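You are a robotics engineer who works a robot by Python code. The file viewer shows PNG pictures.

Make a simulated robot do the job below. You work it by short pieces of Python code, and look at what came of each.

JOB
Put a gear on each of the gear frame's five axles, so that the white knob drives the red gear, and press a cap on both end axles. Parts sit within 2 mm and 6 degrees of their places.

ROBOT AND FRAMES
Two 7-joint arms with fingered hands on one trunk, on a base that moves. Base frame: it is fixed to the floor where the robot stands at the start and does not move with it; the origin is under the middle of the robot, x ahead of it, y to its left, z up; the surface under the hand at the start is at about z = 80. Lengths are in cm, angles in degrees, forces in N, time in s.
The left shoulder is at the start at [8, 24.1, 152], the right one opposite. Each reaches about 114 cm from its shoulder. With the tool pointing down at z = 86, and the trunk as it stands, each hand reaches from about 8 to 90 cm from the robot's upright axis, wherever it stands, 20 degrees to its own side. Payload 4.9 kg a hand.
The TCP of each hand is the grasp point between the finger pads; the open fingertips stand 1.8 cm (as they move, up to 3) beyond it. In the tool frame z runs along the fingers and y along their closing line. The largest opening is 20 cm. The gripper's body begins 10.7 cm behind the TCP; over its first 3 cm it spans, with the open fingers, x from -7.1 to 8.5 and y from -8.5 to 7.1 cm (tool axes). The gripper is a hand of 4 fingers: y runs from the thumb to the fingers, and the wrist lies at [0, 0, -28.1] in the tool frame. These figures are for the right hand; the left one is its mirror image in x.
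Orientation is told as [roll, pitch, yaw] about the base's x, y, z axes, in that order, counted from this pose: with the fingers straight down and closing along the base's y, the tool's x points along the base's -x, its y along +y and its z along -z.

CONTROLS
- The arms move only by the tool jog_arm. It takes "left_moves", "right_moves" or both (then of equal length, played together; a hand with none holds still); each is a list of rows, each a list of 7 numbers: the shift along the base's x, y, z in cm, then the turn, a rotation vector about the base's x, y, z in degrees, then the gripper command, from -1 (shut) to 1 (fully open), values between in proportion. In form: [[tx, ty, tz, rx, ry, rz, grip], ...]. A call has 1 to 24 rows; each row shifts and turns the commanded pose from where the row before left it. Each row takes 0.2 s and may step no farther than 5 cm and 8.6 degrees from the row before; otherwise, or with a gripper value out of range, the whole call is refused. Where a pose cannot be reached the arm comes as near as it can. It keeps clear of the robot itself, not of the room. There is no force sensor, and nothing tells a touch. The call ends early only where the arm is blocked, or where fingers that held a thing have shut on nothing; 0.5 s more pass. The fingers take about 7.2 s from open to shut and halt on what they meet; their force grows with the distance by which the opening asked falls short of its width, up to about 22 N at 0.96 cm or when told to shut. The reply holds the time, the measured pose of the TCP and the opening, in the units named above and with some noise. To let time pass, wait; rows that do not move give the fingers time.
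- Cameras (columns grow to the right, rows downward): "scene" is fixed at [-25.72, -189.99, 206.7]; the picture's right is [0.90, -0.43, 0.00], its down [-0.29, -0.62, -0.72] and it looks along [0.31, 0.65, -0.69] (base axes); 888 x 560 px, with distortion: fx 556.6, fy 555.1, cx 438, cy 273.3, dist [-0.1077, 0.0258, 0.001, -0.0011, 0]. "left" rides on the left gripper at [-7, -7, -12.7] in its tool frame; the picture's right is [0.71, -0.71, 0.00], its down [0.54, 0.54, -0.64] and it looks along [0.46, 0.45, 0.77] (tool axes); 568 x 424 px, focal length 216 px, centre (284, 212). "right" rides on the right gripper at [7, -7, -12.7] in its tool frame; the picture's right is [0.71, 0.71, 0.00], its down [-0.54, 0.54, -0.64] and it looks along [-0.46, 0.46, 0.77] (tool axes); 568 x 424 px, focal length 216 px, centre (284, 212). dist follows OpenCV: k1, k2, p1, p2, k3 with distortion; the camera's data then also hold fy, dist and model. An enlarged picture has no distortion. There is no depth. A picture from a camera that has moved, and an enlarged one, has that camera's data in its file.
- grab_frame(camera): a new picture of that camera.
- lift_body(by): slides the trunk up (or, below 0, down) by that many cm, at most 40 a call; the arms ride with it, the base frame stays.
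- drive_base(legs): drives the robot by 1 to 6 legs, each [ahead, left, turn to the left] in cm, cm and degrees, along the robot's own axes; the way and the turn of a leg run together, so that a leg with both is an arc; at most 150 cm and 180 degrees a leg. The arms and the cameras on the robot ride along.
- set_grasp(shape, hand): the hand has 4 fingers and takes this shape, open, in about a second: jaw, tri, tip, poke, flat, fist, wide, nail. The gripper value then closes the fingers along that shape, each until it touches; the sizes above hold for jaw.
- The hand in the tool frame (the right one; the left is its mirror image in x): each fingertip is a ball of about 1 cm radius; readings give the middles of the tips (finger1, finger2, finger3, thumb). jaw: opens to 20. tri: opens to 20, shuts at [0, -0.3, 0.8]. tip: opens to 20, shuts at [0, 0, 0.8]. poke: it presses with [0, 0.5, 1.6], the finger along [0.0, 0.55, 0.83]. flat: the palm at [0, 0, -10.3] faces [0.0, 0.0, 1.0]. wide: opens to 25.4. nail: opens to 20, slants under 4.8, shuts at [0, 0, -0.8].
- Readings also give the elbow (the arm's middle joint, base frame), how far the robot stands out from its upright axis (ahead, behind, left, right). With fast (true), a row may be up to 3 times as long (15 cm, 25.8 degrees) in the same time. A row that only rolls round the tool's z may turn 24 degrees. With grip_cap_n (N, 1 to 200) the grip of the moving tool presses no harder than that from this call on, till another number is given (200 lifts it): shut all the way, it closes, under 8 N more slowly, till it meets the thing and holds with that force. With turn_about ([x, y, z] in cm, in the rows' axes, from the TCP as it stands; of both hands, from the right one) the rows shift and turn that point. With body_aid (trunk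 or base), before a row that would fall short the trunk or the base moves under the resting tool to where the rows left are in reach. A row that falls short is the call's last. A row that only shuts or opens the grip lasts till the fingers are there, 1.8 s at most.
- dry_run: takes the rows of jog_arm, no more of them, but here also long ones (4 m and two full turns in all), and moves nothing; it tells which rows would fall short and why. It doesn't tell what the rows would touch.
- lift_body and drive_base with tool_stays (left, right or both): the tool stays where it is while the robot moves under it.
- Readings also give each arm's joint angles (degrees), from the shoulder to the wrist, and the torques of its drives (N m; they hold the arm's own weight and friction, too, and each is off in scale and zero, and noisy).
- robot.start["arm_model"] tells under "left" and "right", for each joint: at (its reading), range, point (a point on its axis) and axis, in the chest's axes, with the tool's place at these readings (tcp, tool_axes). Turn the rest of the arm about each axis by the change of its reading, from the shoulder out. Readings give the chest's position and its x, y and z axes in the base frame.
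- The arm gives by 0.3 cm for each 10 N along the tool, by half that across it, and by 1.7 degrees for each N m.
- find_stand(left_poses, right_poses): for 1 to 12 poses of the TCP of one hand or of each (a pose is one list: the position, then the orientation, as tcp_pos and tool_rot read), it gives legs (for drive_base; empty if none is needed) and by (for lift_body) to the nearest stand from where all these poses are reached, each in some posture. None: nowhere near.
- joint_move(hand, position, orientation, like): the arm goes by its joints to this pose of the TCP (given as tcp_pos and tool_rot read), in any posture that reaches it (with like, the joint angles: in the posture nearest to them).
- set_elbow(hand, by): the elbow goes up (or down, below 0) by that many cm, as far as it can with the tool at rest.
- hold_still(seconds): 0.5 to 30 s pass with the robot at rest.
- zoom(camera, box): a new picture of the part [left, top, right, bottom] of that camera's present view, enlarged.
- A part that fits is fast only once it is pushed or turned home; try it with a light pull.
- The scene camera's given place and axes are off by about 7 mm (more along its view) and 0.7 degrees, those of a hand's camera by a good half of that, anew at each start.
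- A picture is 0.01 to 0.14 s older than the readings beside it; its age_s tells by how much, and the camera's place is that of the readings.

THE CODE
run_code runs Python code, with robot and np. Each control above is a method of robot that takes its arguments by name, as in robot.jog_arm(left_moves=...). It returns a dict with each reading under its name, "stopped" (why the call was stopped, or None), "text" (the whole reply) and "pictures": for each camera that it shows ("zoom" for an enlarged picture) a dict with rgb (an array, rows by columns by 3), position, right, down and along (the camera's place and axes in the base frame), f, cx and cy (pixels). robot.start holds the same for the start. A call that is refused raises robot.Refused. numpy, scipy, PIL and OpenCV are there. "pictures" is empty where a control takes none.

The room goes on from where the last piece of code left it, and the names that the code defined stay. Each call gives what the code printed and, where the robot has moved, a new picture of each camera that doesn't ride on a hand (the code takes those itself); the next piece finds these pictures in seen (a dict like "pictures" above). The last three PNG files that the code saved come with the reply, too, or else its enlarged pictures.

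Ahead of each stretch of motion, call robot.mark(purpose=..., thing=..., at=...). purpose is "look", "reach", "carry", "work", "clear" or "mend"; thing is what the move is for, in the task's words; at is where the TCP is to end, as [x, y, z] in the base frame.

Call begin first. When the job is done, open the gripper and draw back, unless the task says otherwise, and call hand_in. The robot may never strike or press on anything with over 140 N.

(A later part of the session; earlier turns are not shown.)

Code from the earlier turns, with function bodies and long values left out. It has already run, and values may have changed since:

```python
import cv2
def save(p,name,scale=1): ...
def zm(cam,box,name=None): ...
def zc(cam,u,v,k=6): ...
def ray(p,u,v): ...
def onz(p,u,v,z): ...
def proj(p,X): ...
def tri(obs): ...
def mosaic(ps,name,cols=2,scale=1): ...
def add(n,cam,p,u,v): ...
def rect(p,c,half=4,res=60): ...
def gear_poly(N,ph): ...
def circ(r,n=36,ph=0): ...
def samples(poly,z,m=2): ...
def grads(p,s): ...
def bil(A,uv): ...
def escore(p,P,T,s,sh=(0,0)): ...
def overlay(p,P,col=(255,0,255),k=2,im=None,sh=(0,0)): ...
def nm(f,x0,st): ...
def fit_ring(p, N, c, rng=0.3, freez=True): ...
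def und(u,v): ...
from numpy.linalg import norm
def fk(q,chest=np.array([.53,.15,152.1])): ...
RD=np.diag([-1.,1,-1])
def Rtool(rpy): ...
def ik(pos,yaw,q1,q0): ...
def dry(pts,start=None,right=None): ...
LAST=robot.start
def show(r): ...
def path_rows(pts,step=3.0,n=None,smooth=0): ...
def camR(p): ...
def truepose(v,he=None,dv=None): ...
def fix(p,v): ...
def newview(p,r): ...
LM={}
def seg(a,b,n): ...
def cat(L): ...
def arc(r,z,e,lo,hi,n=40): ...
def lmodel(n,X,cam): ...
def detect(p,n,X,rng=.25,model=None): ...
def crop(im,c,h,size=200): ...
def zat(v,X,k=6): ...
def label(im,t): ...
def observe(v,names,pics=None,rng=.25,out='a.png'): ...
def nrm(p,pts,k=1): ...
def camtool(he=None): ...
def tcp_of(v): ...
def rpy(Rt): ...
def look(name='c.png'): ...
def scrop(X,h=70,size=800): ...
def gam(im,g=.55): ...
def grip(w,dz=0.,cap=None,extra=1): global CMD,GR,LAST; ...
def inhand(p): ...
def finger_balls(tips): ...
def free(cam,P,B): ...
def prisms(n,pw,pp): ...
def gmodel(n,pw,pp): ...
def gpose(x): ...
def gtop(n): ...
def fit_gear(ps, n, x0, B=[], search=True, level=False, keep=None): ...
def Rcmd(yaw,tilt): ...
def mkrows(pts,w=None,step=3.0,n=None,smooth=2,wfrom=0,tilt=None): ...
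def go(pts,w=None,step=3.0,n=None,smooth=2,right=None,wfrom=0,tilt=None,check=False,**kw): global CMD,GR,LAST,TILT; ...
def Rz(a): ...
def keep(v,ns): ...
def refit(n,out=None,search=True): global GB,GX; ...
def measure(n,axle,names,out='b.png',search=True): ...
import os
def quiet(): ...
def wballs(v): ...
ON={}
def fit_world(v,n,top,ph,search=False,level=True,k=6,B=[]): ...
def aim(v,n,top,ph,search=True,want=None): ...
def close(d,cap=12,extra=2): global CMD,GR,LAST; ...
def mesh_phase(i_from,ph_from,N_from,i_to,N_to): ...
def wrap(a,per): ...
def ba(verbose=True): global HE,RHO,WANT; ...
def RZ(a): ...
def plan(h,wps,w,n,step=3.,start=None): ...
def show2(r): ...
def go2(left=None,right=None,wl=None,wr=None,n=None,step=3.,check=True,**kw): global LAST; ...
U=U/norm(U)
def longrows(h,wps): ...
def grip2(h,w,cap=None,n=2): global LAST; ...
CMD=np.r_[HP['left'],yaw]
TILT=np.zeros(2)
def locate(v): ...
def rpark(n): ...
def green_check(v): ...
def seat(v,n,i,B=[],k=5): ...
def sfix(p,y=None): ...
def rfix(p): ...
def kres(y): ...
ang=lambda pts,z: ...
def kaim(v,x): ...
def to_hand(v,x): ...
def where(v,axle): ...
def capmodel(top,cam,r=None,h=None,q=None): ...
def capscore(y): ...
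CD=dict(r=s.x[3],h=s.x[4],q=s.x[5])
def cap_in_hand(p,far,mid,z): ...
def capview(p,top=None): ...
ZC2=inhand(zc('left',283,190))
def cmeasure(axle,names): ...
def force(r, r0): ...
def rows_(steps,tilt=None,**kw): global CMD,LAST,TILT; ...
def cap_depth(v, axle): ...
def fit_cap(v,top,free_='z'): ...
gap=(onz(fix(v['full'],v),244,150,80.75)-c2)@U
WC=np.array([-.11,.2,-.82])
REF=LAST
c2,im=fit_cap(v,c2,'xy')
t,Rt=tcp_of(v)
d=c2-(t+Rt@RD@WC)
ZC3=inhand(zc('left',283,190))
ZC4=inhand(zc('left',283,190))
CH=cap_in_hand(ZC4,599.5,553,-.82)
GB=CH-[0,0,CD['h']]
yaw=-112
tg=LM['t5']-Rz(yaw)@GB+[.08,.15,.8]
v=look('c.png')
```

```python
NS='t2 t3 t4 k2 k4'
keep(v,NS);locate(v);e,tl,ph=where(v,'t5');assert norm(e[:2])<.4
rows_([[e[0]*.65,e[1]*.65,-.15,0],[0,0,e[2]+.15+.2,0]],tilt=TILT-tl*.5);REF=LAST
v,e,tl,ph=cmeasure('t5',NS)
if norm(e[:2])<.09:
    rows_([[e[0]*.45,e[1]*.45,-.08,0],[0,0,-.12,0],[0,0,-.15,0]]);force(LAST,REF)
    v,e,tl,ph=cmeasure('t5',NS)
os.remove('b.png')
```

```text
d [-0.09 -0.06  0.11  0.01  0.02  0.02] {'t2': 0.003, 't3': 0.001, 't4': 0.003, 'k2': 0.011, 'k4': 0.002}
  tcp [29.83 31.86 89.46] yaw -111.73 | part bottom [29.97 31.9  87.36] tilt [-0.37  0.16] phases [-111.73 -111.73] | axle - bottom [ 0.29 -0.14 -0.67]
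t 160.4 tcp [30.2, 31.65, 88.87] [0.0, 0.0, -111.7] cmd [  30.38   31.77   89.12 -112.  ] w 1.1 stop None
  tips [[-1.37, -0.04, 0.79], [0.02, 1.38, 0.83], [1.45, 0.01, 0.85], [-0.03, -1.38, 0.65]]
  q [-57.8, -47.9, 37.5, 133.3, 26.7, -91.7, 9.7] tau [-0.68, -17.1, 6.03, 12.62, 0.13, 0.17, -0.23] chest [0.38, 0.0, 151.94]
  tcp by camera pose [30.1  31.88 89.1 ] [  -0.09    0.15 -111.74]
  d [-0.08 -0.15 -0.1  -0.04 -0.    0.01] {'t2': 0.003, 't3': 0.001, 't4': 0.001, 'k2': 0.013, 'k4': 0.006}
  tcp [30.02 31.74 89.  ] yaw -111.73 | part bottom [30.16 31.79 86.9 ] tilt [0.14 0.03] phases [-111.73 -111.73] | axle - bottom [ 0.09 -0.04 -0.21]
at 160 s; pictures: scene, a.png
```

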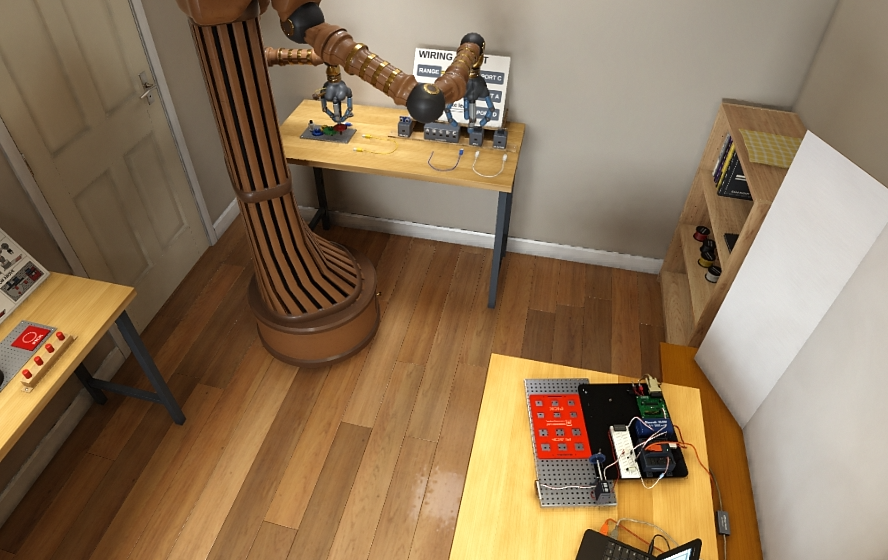

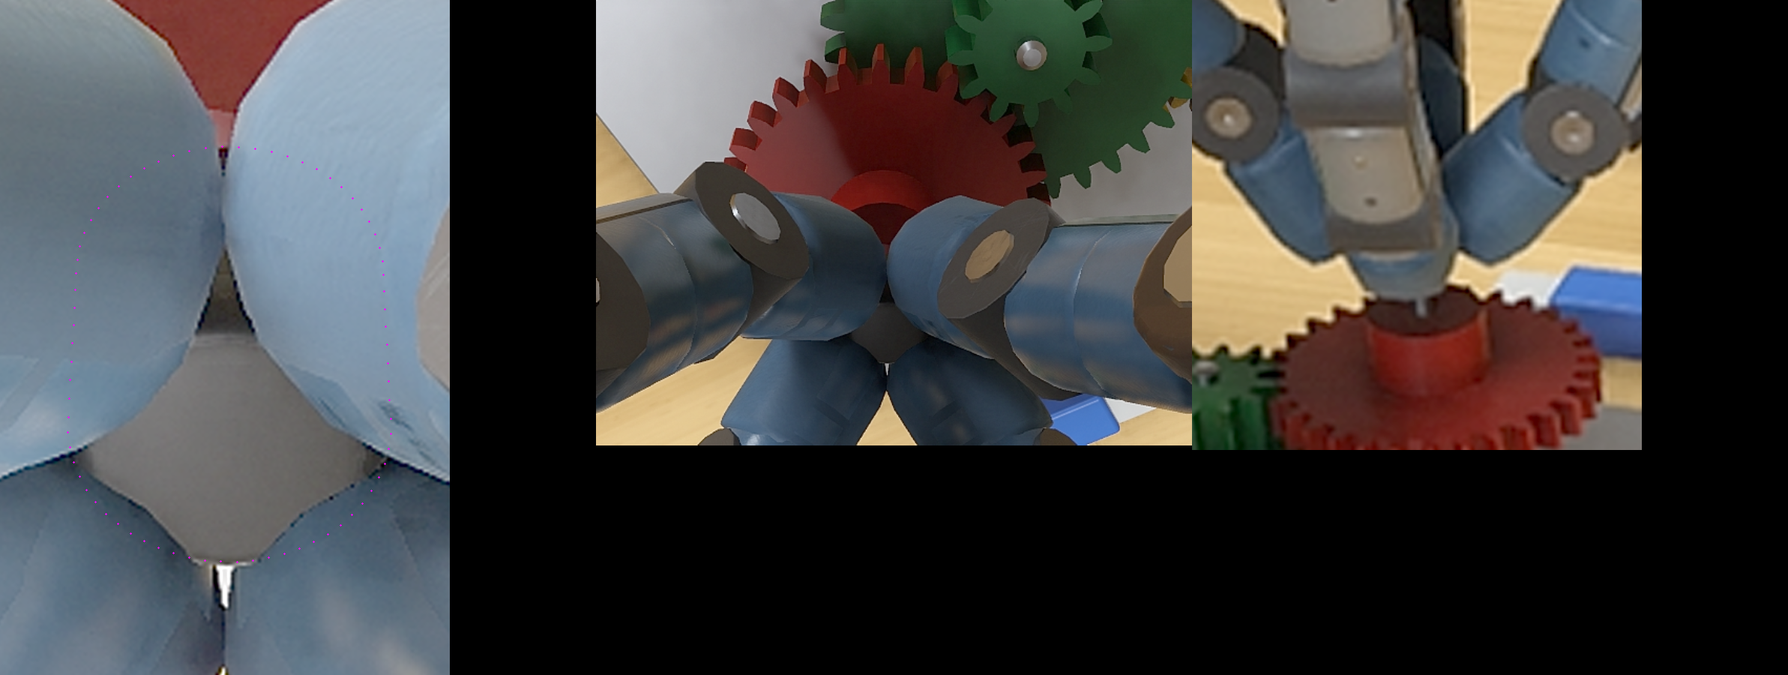

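```python
print(CMD)
rows_([[.06,-.02,-.08,0],[0,0,-.12,0],[0,0,-.17,0]]); print(force(LAST,REF)); v,e,tl,ph=cmeasure('t5',NS); print(e,tl,CMD)
```

```text
[  30.38   31.77   89.12 -112.  ]
t 161.5 tcp [30.26, 31.66, 88.48] [0.0, 0.0, -111.7] cmd [  30.44   31.75   88.75 -112.  ] w 1.1 stop None
  tips [[-1.37, -0.04, 0.79], [0.02, 1.38, 0.83], [1.45, 0.01, 0.85], [-0.03, -1.38, 0.65]]
  q [-57.8, -47.7, 37.4, 132.7, 26.6, -91.3, 9.6] tau [-0.83, -16.75, 6.18, 11.92, 0.12, 0.13, -0.33] chest [0.38, 0.0, 151.94]
  force on tool [-0.17 -0.21  1.08]
[-0.17 -0.21  1.08]
  tcp by camera pose [30.28 31.82 88.53] [  -0.1     0.05 -111.73]
  d [-0.15 -0.06  0.06 -0.02  0.    0.01] {'t2': 0.002, 't3': 0.002, 't4': 0.001, 'k2': 0.008, 'k4': 0.003}
  tcp [30.14 31.76 88.59] yaw -111.72 | part bottom [30.28 31.81 86.49] tilt [0.07 0.08] phases [-111.72 -111.72] | axle - bottom [-0.03 -0.05  0.2 ]
[-0.03 -0.05  0.2 ] [0.07 0.08] [  30.44   31.75   88.75 -112.  ]
at 161 s; pictures: scene, b.png, a.png
```

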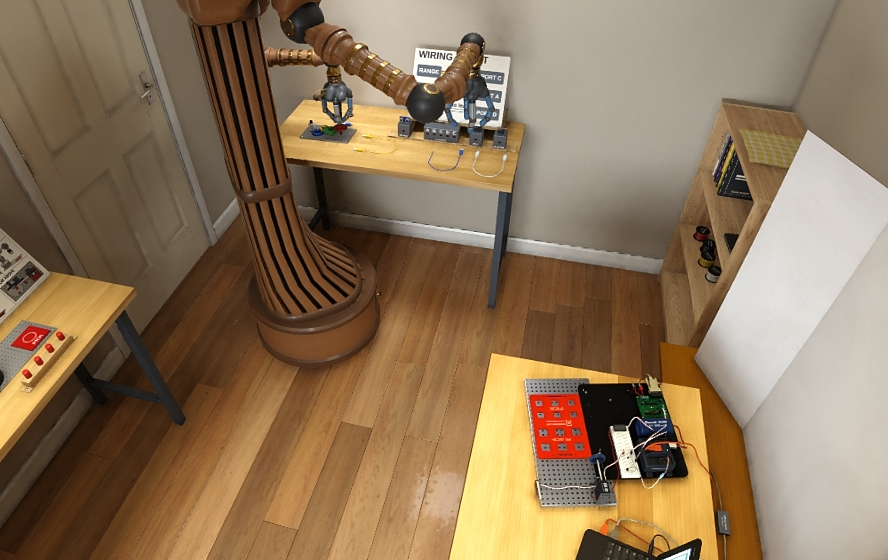

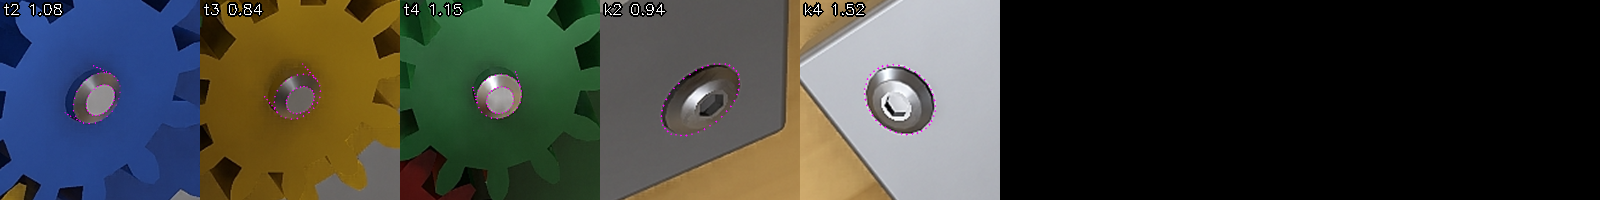

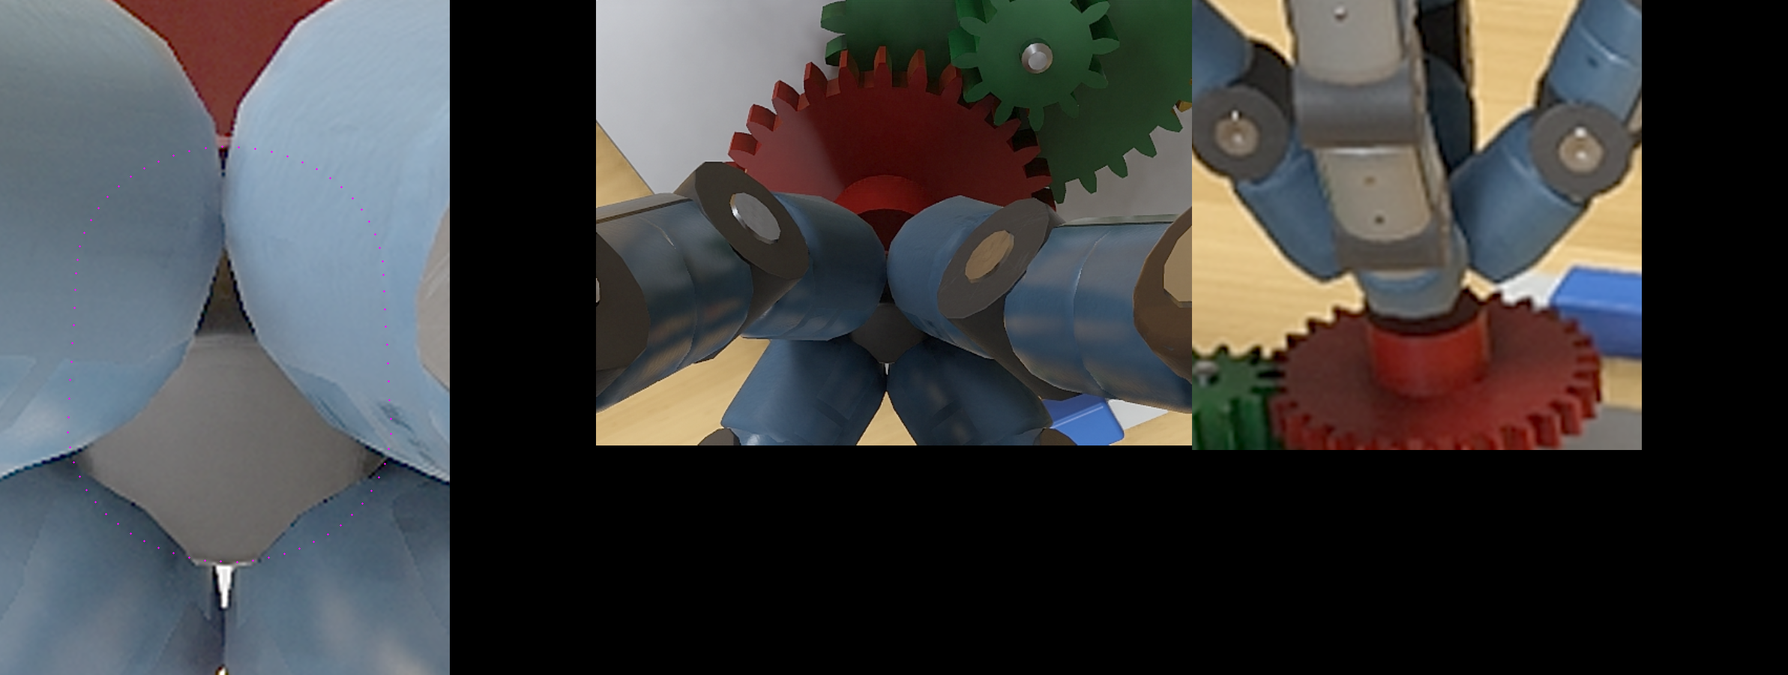

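```python
robot.mark(purpose='work',thing='cap',at=[30.2,31.7,87.9])
rows_([[-.01,-.02,-.17,0],[0,0,-.17,0],[0,0,-.16,0]]); force(LAST,REF); v,e,tl,ph=cmeasure('t5',NS); print(cap_depth(v,'t5'))
```

```text
t 162.3 tcp [30.38, 31.54, 88.01] [0.0, 0.0, -111.7] cmd [  30.43   31.73   88.25 -112.  ] w 1.11 stop None
  tips [[-1.37, -0.04, 0.79], [-0.02, 1.27, 0.75], [1.45, 0.01, 0.85], [-0.04, -1.5, 0.73]]
  q [-57.9, -47.4, 37.1, 132.0, 26.2, -90.8, 9.5] tau [-1.38, -15.54, 5.96, 12.31, 0.35, 0.83, -0.28] chest [0.37, 0.01, 151.94]
  force on tool [-1.9   1.61  2.03]
  tcp by camera pose [30.3  31.82 88.02] [  -0.06    0.1  -111.73]
  d [-0.12 -0.15  0.03 -0.    0.02  0.02] {'t2': 0.004, 't3': 0.001, 't4': 0.003, 'k2': 0.011, 'k4': 0.004}
  tcp [30.17 31.67 88.05] yaw -111.71 | part bottom [30.32 31.72 85.95] tilt [0.11 0.04] phases [-111.71 -111.71] | axle - bottom [-0.06  0.03  0.74]
  cap top over tip 0.60, depth 0.68 (score 1.04)
0.6805848686959423
at 162 s; pictures: scene, b.png, a.png
```

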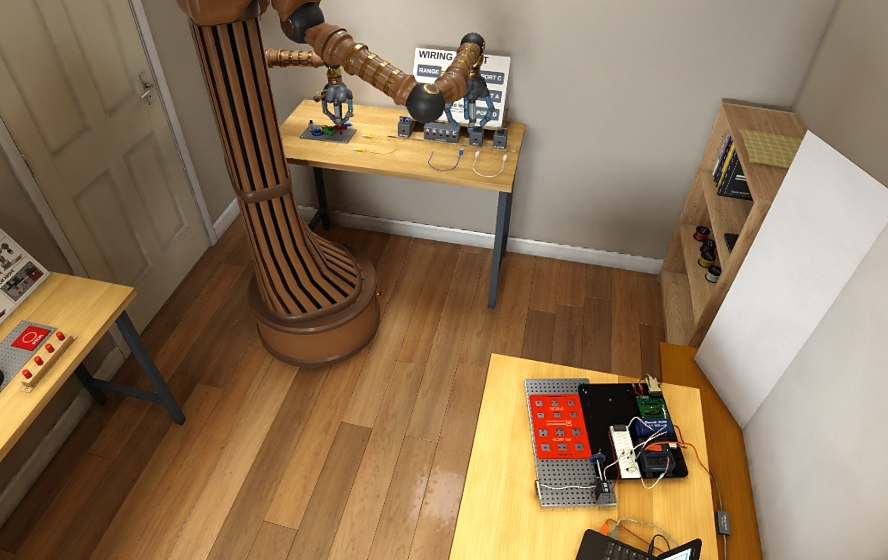

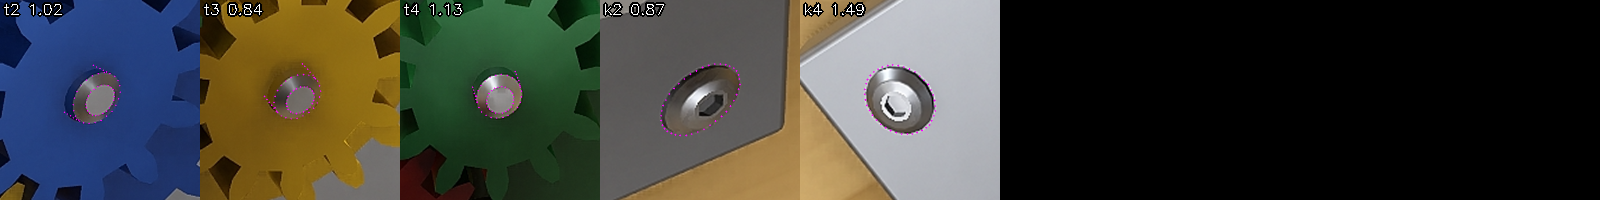

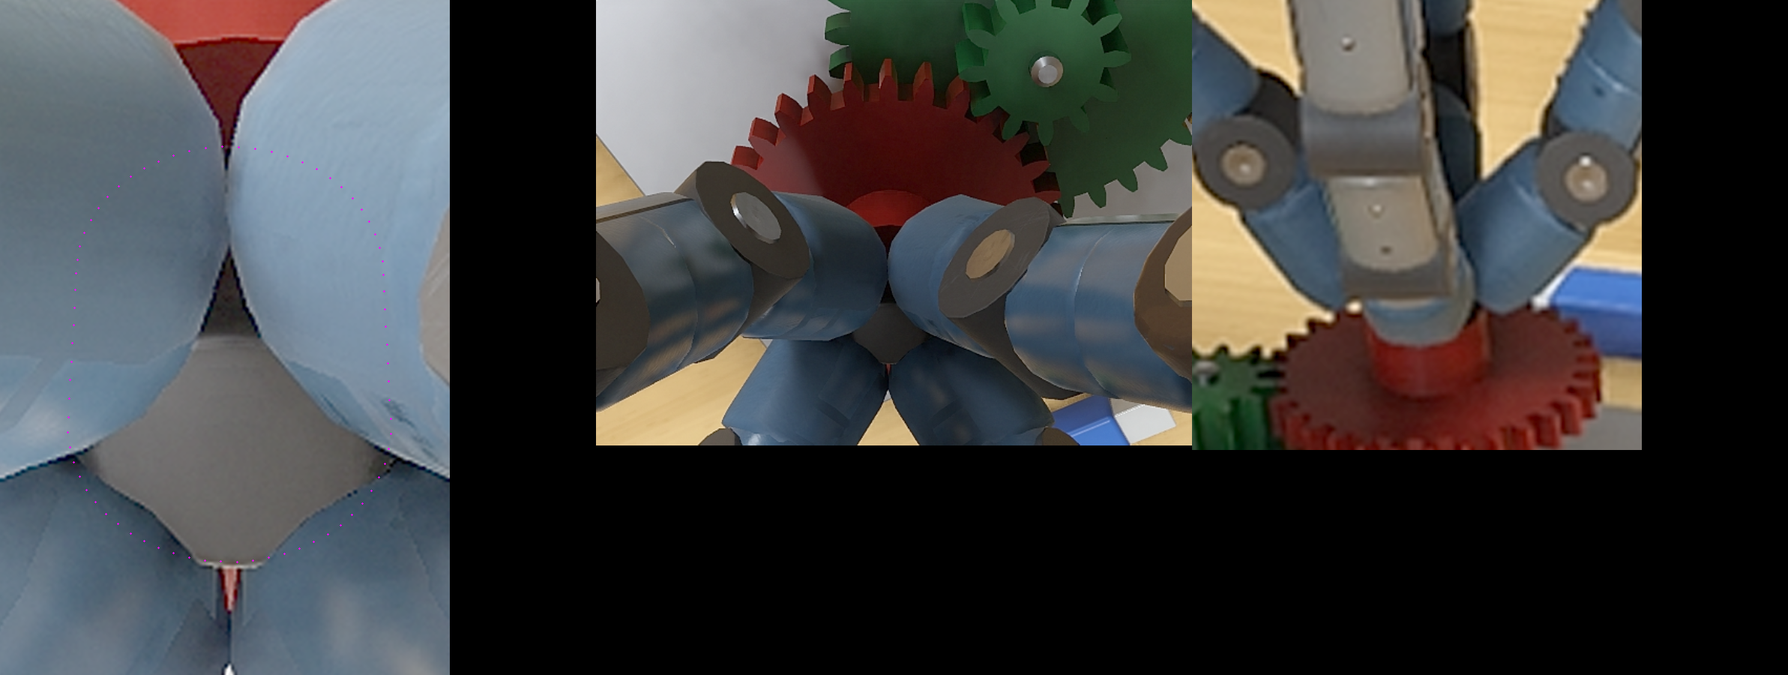

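```python
rows_([[-.03,.02,-.17,0],[-.02,.02,-.17,0],[0,0,-.16,0]],grip_cap_n=14); force(LAST,REF); v,e,tl,ph=cmeasure('t5',NS); print(cap_depth(v,'t5'))
```

```text
t 163.1 tcp [30.36, 31.44, 87.79] [0.1, 0.0, -111.7] cmd [  30.38   31.77   87.75 -112.  ] w 1.19 stop None
  tips [[-1.25, -0.02, 0.69], [-0.02, 1.27, 0.71], [1.44, -0.07, 0.69], [0.06, -1.42, 0.63]]
  q [-57.7, -47.4, 36.8, 131.6, 26.0, -90.4, 9.4] tau [-0.79, -17.09, 4.71, 8.94, 0.27, 0.21, -0.29] chest [0.3, -0.1, 151.92]
  force on tool [-0.22  0.21  9.24]
  tcp by camera pose [30.29 31.78 87.82] [   0.      0.16 -111.8 ]
  d [-0.15 -0.09 -0.01 -0.02  0.01  0.04] {'t2': 0.002, 't3': 0.002, 't4': 0.002, 'k2': 0.014, 'k4': 0.001}
  tcp [30.14 31.68 87.81] yaw -111.76 | part bottom [30.29 31.74 85.71] tilt [ 0.13 -0.05] phases [-111.76 -111.76] | axle - bottom [-0.04  0.02  0.98]
  cap top over tip 0.52, depth 0.76 (score 1.13)
0.7605848686959422
at 163 s; pictures: scene, b.png, a.png
```

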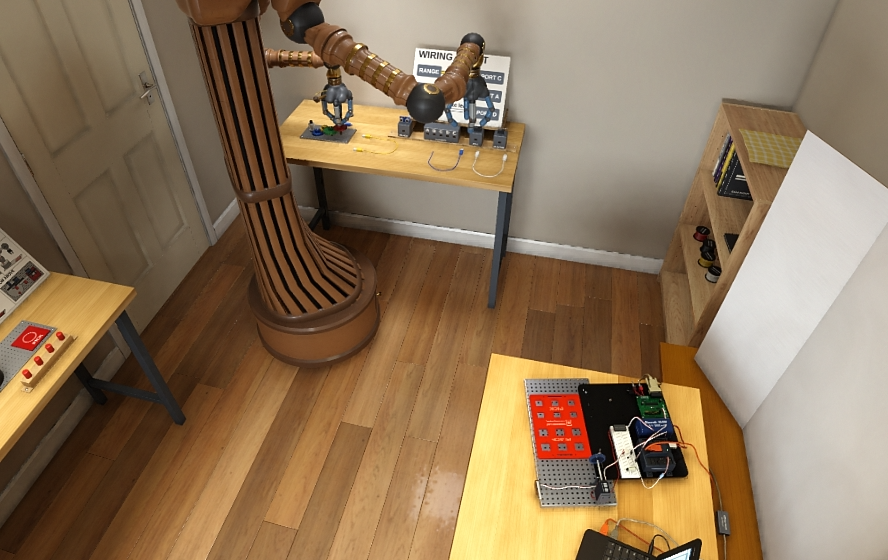

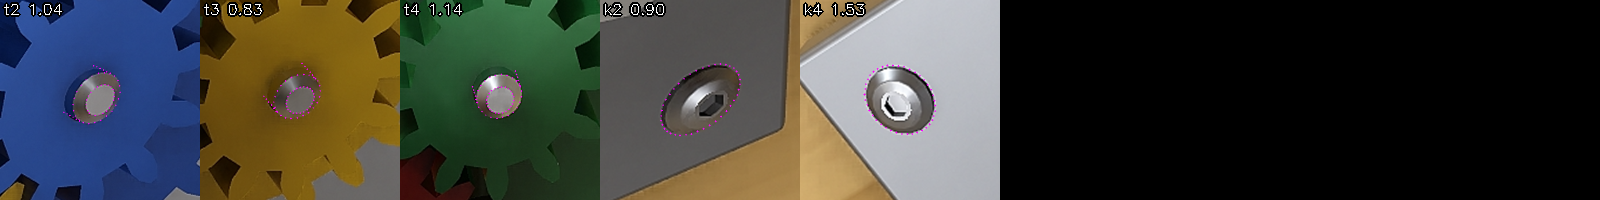

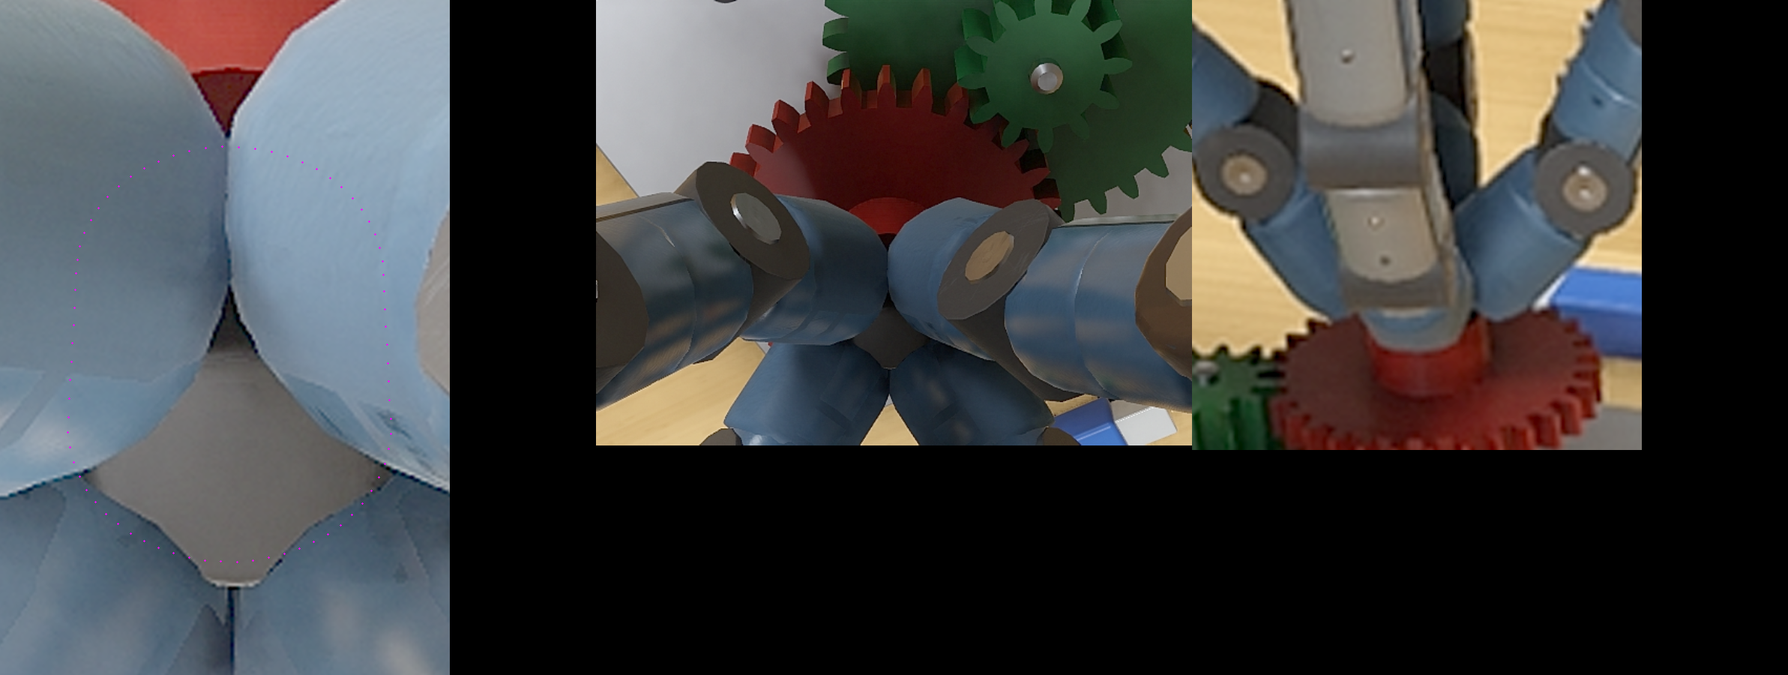

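```python
rows_([[0,0,.22,0],[0,0,.22,0],[0,0,.22,0]]); force(LAST,REF); v,e,tl,ph=cmeasure('t5',NS); print(cap_depth(v,'t5'))
```

```text
t 164.1 tcp [30.26, 31.61, 87.9] [0.0, 0.0, -111.7] cmd [  30.38   31.77   88.41 -112.  ] w 1.19 stop None
  tips [[-1.25, -0.02, 0.69], [-0.02, 1.27, 0.71], [1.44, -0.07, 0.69], [0.06, -1.42, 0.63]]
  q [-57.6, -47.5, 36.8, 132.0, 26.0, -90.7, 9.5] tau [-0.76, -16.99, 6.2, 15.83, 0.56, -0.04, -0.24] chest [0.44, 0.09, 151.9]
  force on tool [ 1.68  1.07 -7.87]
  tcp by camera pose [30.3  31.68 87.96] [  -0.07    0.12 -111.72]
  d [-0.17 -0.   -0.   -0.02  0.01  0.01] {'t2': 0.005, 't3': 0.001, 't4': 0.001, 'k2': 0.011, 'k4': 0.004}
  tcp [30.13 31.68 87.96] yaw -111.72 | part bottom [30.28 31.73 85.85] tilt [0.12 0.03] phases [-111.72 -111.72] | axle - bottom [-0.02  0.02  0.84]
  cap top over tip 0.52, depth 0.76 (score 1.03)
0.7605848686959422
at 164 s; pictures: scene, b.png, a.png
```

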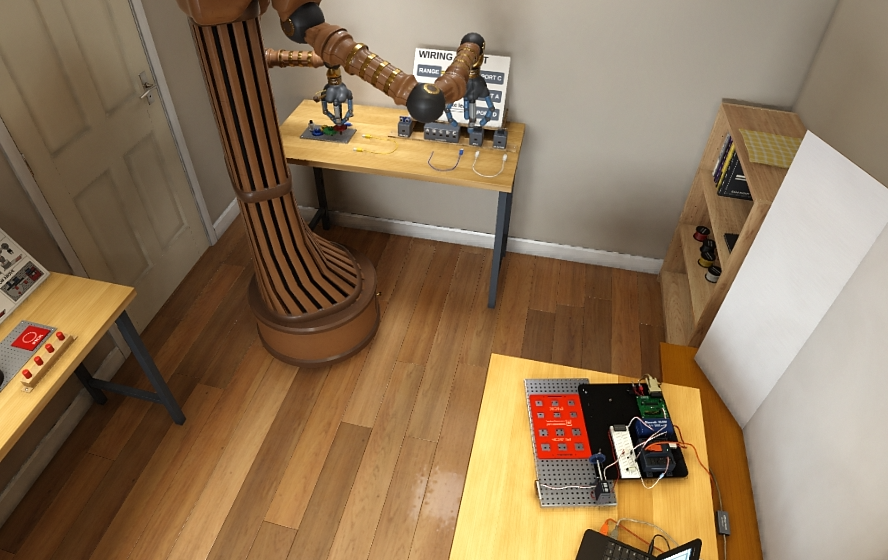

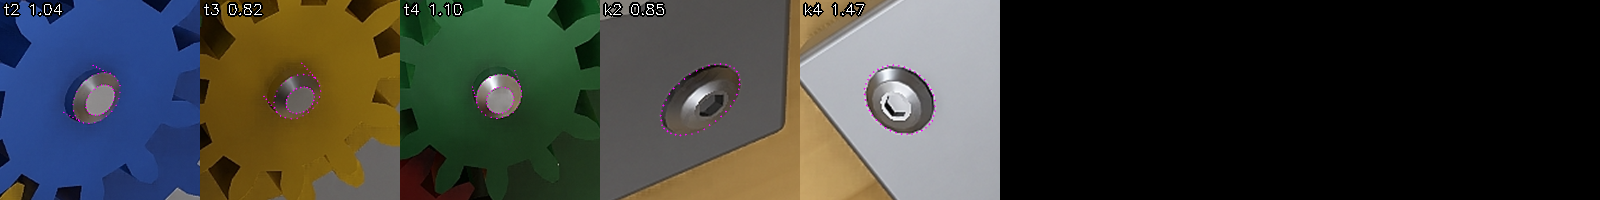

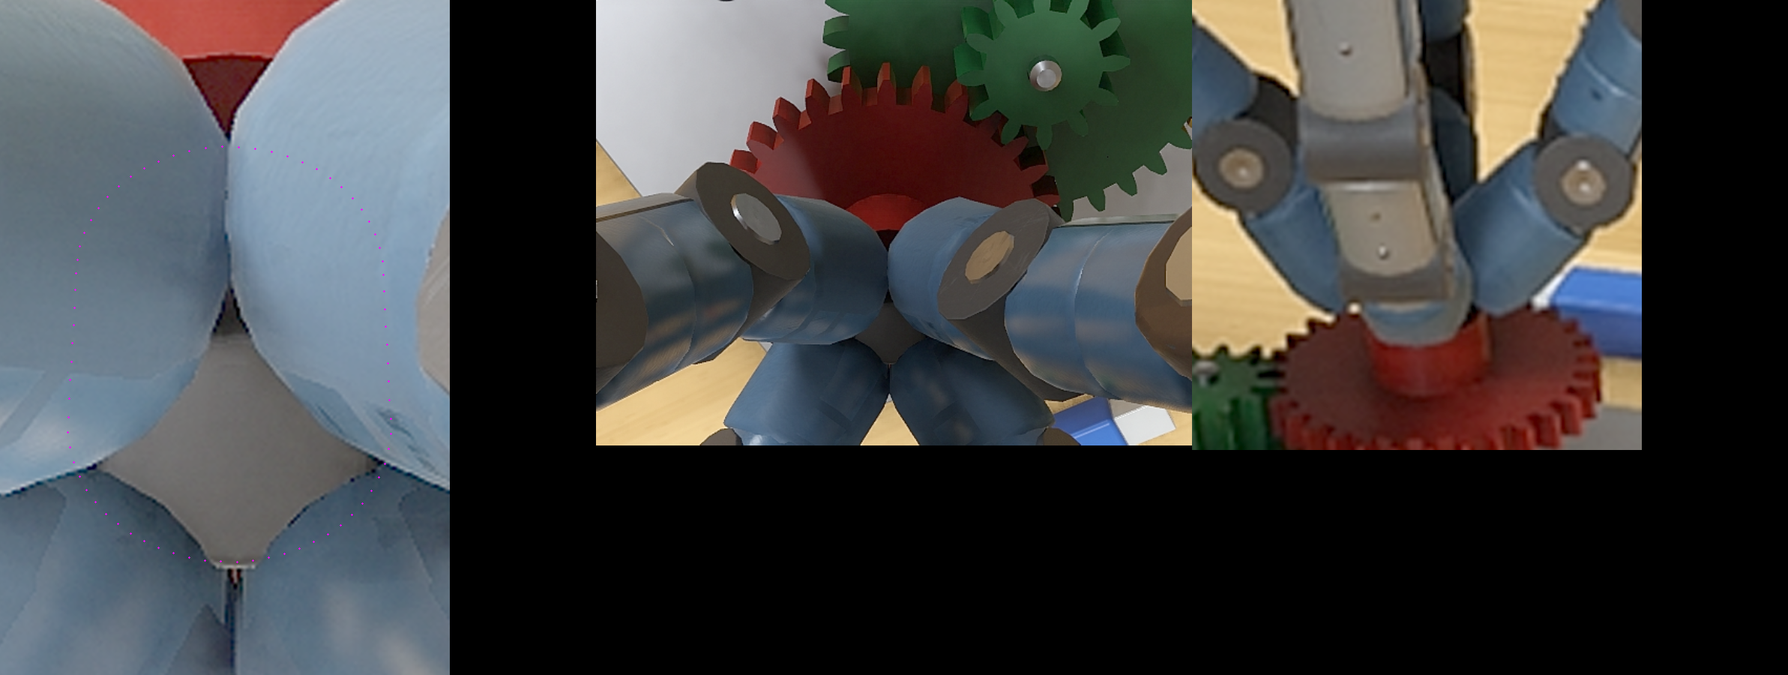

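```python
robot.mark(purpose='clear',thing='cap',at=[30.3,31.7,97.0])
grip(2.3,dz=-.25,extra=1)
go([CMD+[0,0,2,0],[CMD[0],CMD[1],97.2,CMD[3]]],w=7,step=1.5,check=True)
v=look('c.png');observe(v,NS.split(),rng=.3,out=None);locate(v)
c5,im5=fit_cap(v,LM['t5']+[0,0,.48]); print('cap5 top over tip',c5-LM['t5'])
try:
    c1,im1=fit_cap(v,LM['t1']+[0,0,.48]); print('cap1 top over tip',c1-LM['t1'])
except Exception as ex: print(ex); im1=im5
mosaic([im5,im1],'a.png',2)
save({'rgb':scrop(LM['t3']+[1,-1,0],170,900)},'b.png')
```

```text
t 165.0 tcp [30.25, 31.7, 87.98] [0.0, 0.0, -111.7] cmd [  30.38   31.77   88.16 -112.  ] w 2.23 stop None
  tips [[-1.71, -0.06, 0.72], [0.07, 1.73, 0.65], [1.82, -0.11, 0.68], [-0.01, -1.85, 0.75]]
  q [-57.6, -47.5, 36.9, 132.0, 26.1, -90.7, 9.3] tau [-1.17, -16.24, 6.21, 12.48, 0.21, -0.02, -0.25] chest [0.48, -0.1, 151.99]
t 167.0 tcp [30.29, 31.66, 96.89] [0.0, 0.0, -111.7] cmd [  30.38   31.77   97.2  -112.  ] w 6.94 stop None
  tips [[-4.5, 0.06, 0.81], [0.02, 4.53, 0.83], [4.46, 0.0, 0.8], [0.01, -4.48, 0.77]]
  q [-58.1, -47.2, 44.1, 142.7, 31.5, -102.6, 10.7] tau [-1.37, -16.41, 6.23, 11.29, 0.13, -0.01, -0.22] chest [0.48, -0.09, 152.01]
  tcp by camera pose [30.23 31.72 96.95] [  -0.1     0.01 -111.75]
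  d [-0.12 -0.09  0.04 -0.   -0.    0.03] {'t2': 0.004, 't3': 0.006, 't4': 0.005, 'k2': 0.003, 'k4': 0.007}
  cap top [30.25 31.76 87.15] score 0.96
cap5 top over tip [0.   0.   0.46]
  cap top [19.22 40.22 86.12] score 1.70
cap1 top over tip [0.   0.   0.49]
at 167 s; pictures: scene, c.png, b.png
```

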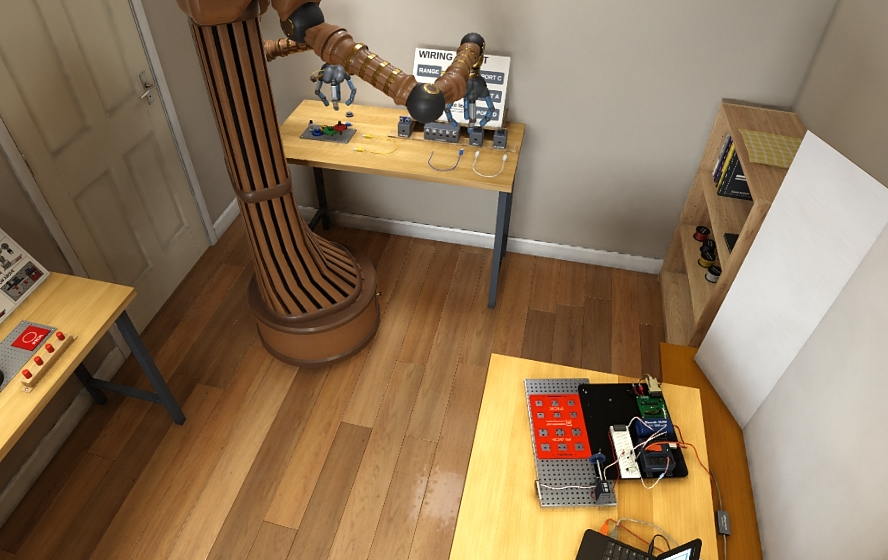

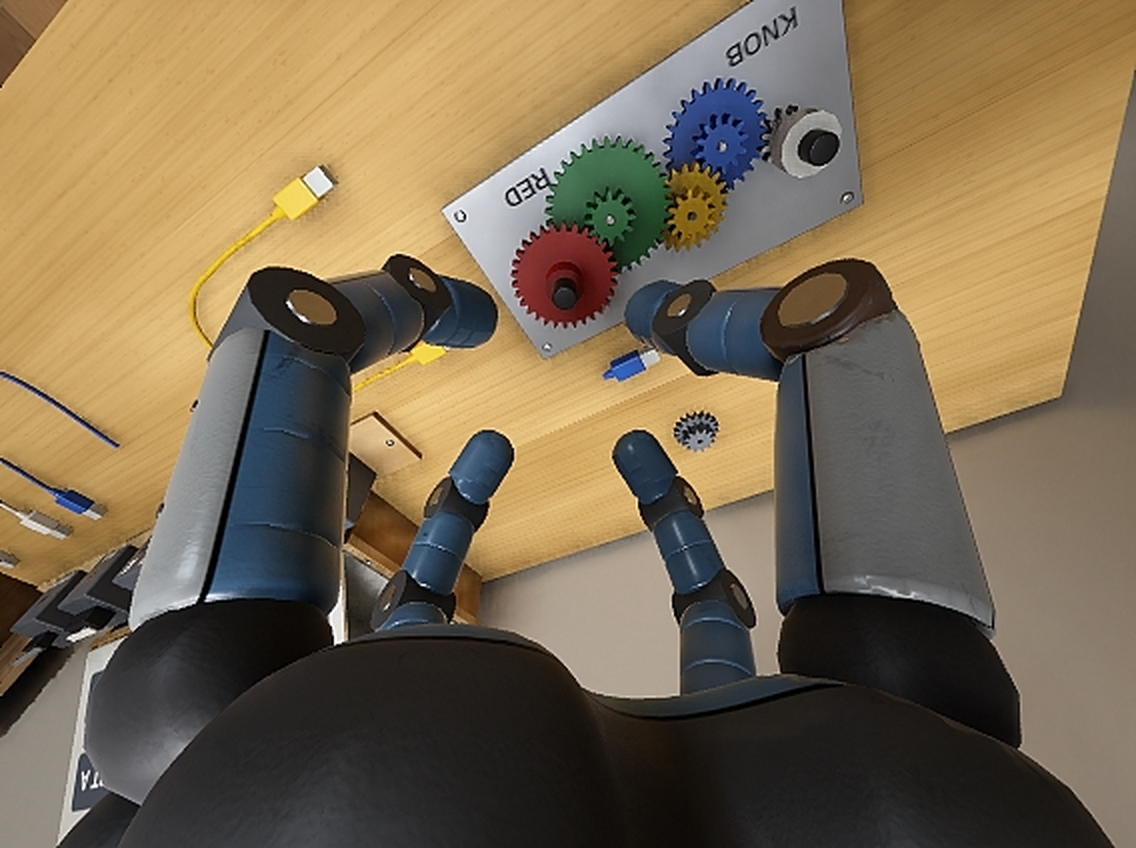

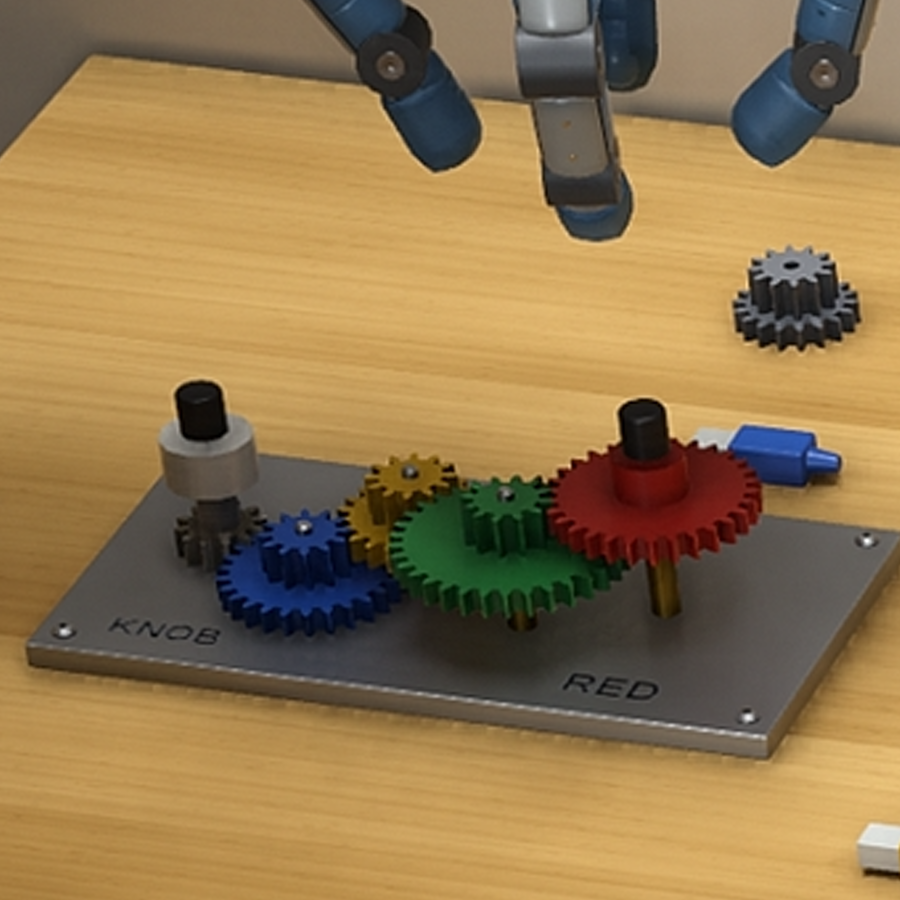

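```python
print(list(ON.keys()))
ims=[]
for n,i in (('blue',2),('yellow',3),('green',4),('red',5)):
    try: ims.append(seat(v,n,i))
    except Exception as ex: print(n,'failed',ex)
ms=[]
for a,b,dz in (('s1','s2',.6),('s2','s3',.6),('s3','s4',.6),('s4','s5',.6)):
    A,Bq=LM[a],LM[b];u=(Bq-A)[:2];u/=np.linalg.norm(u)
    X=np.r_[A[:2]+1.2*u,Bq[2]+dz]
    p=zat(v,X,6);ms.append(gam(p['rgb'],.7))
mosaic(ms,'a.png',2)
s0=robot.start['pictures']['scene']['rgb'];s1=robot.grab_frame(camera='scene')['pictures']['scene']['rgb']
cr=lambda s:cv2.resize(s[80:200,270:535],None,fx=5,fy=5,interpolation=cv2.INTER_CUBIC)
mosaic([cr(s0),cr(s1)],'b.png',1)
print(robot.start['pictures'].keys())
if 'left' in robot.start['pictures']: mosaic([robot.start['pictures']['left'],robot.start['pictures']['right']],'c.png',2,1)
```

```text
['blue', 'yellow', 'green', 'red', 'knob']
   blue top [20.98 36.87 82.7 ] tilt [0. 0.] phases [-25.61 -16.49] bottom [20.98 36.87 80.9 ] score 0.90
   blue over seat: by size 0.05, by ray 0.13
   yellow top [24.41 37.02 83.65] tilt [0. 0.] phases [-29.57 -21.41] bottom [24.41 37.02 81.85] score 0.78
   yellow over seat: by size -0.01, by ray 0.14
   green top [26.14 32.68 84.75] tilt [0. 0.] phases [-35.86 -30.55] bottom [26.14 32.68 82.95] score 0.87
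   green over seat: by size 0.08, by ray 0.08
   red top [30.26 31.75 85.72] tilt [0. 0.] phases [-48.24   4.01] bottom [30.26 31.75 83.92] score 0.97
   red over seat: by size 0.05, by ray 0.06
dict_keys(['scene', 'right', 'left'])
at 167 s; pictures: a.png, b.png, c.png
```

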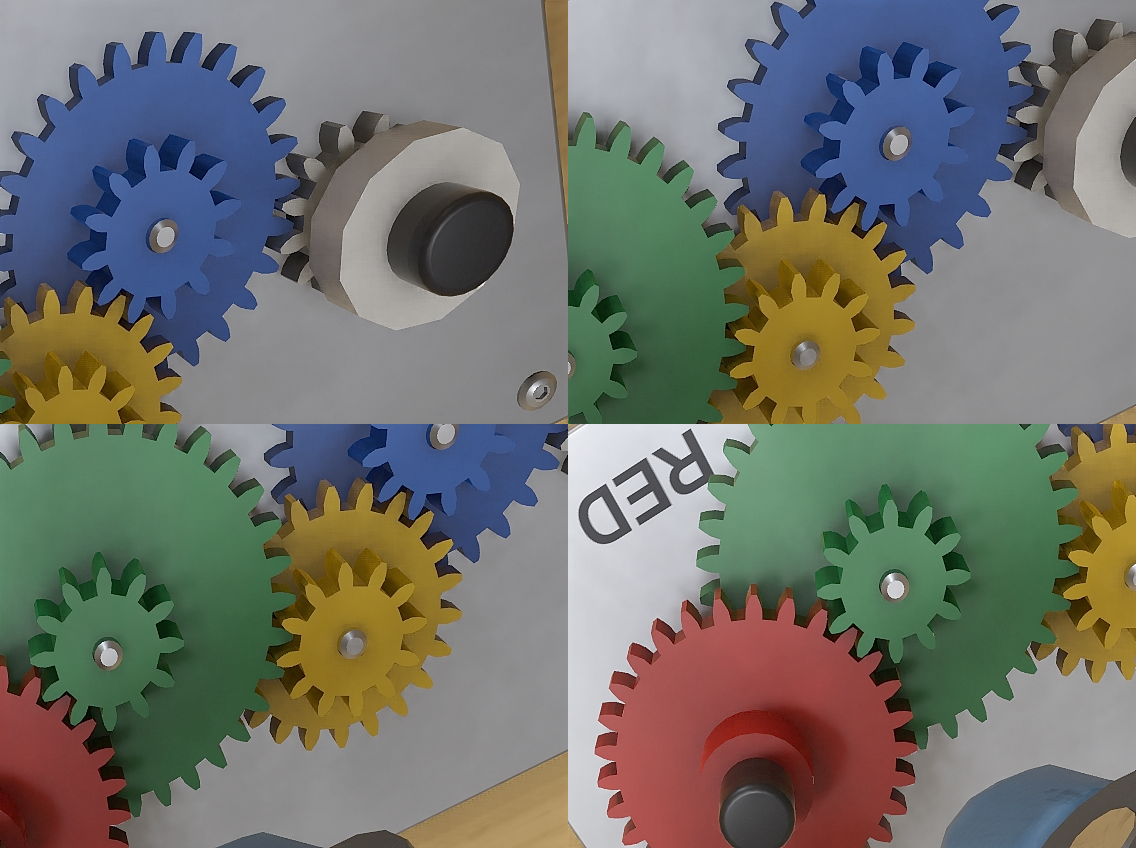

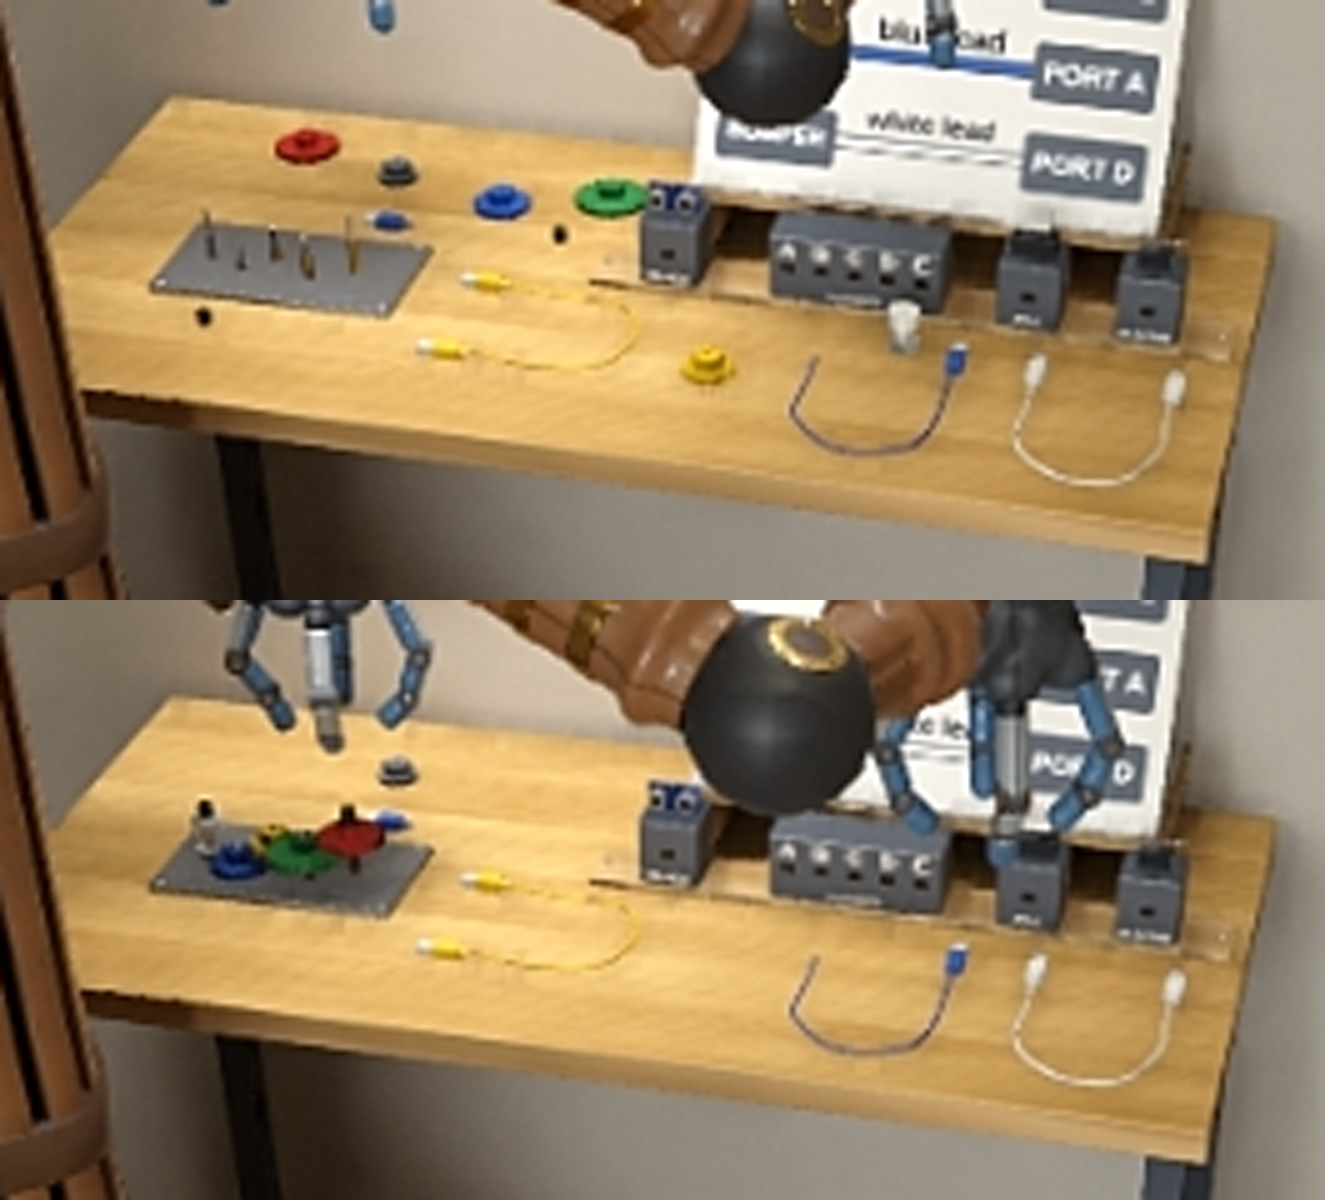

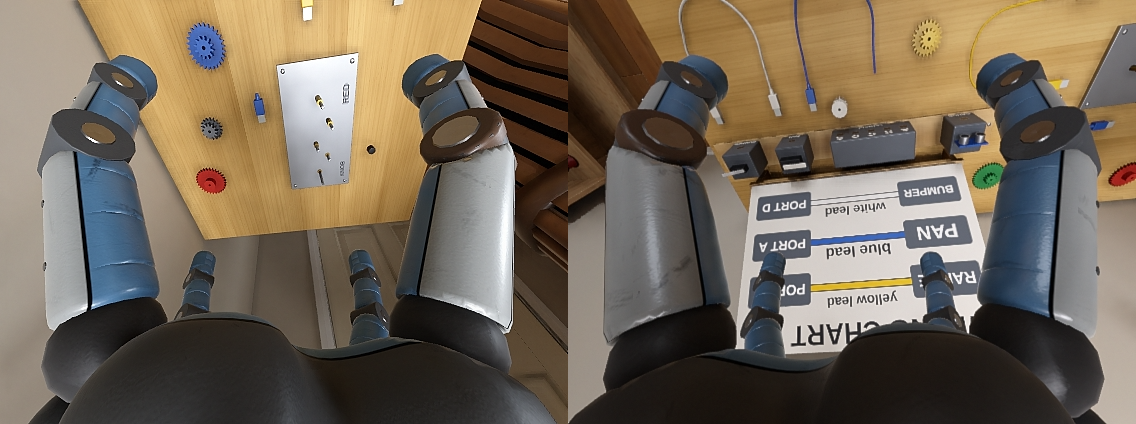

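Request:
hand_in()

```text
Handed in.
```

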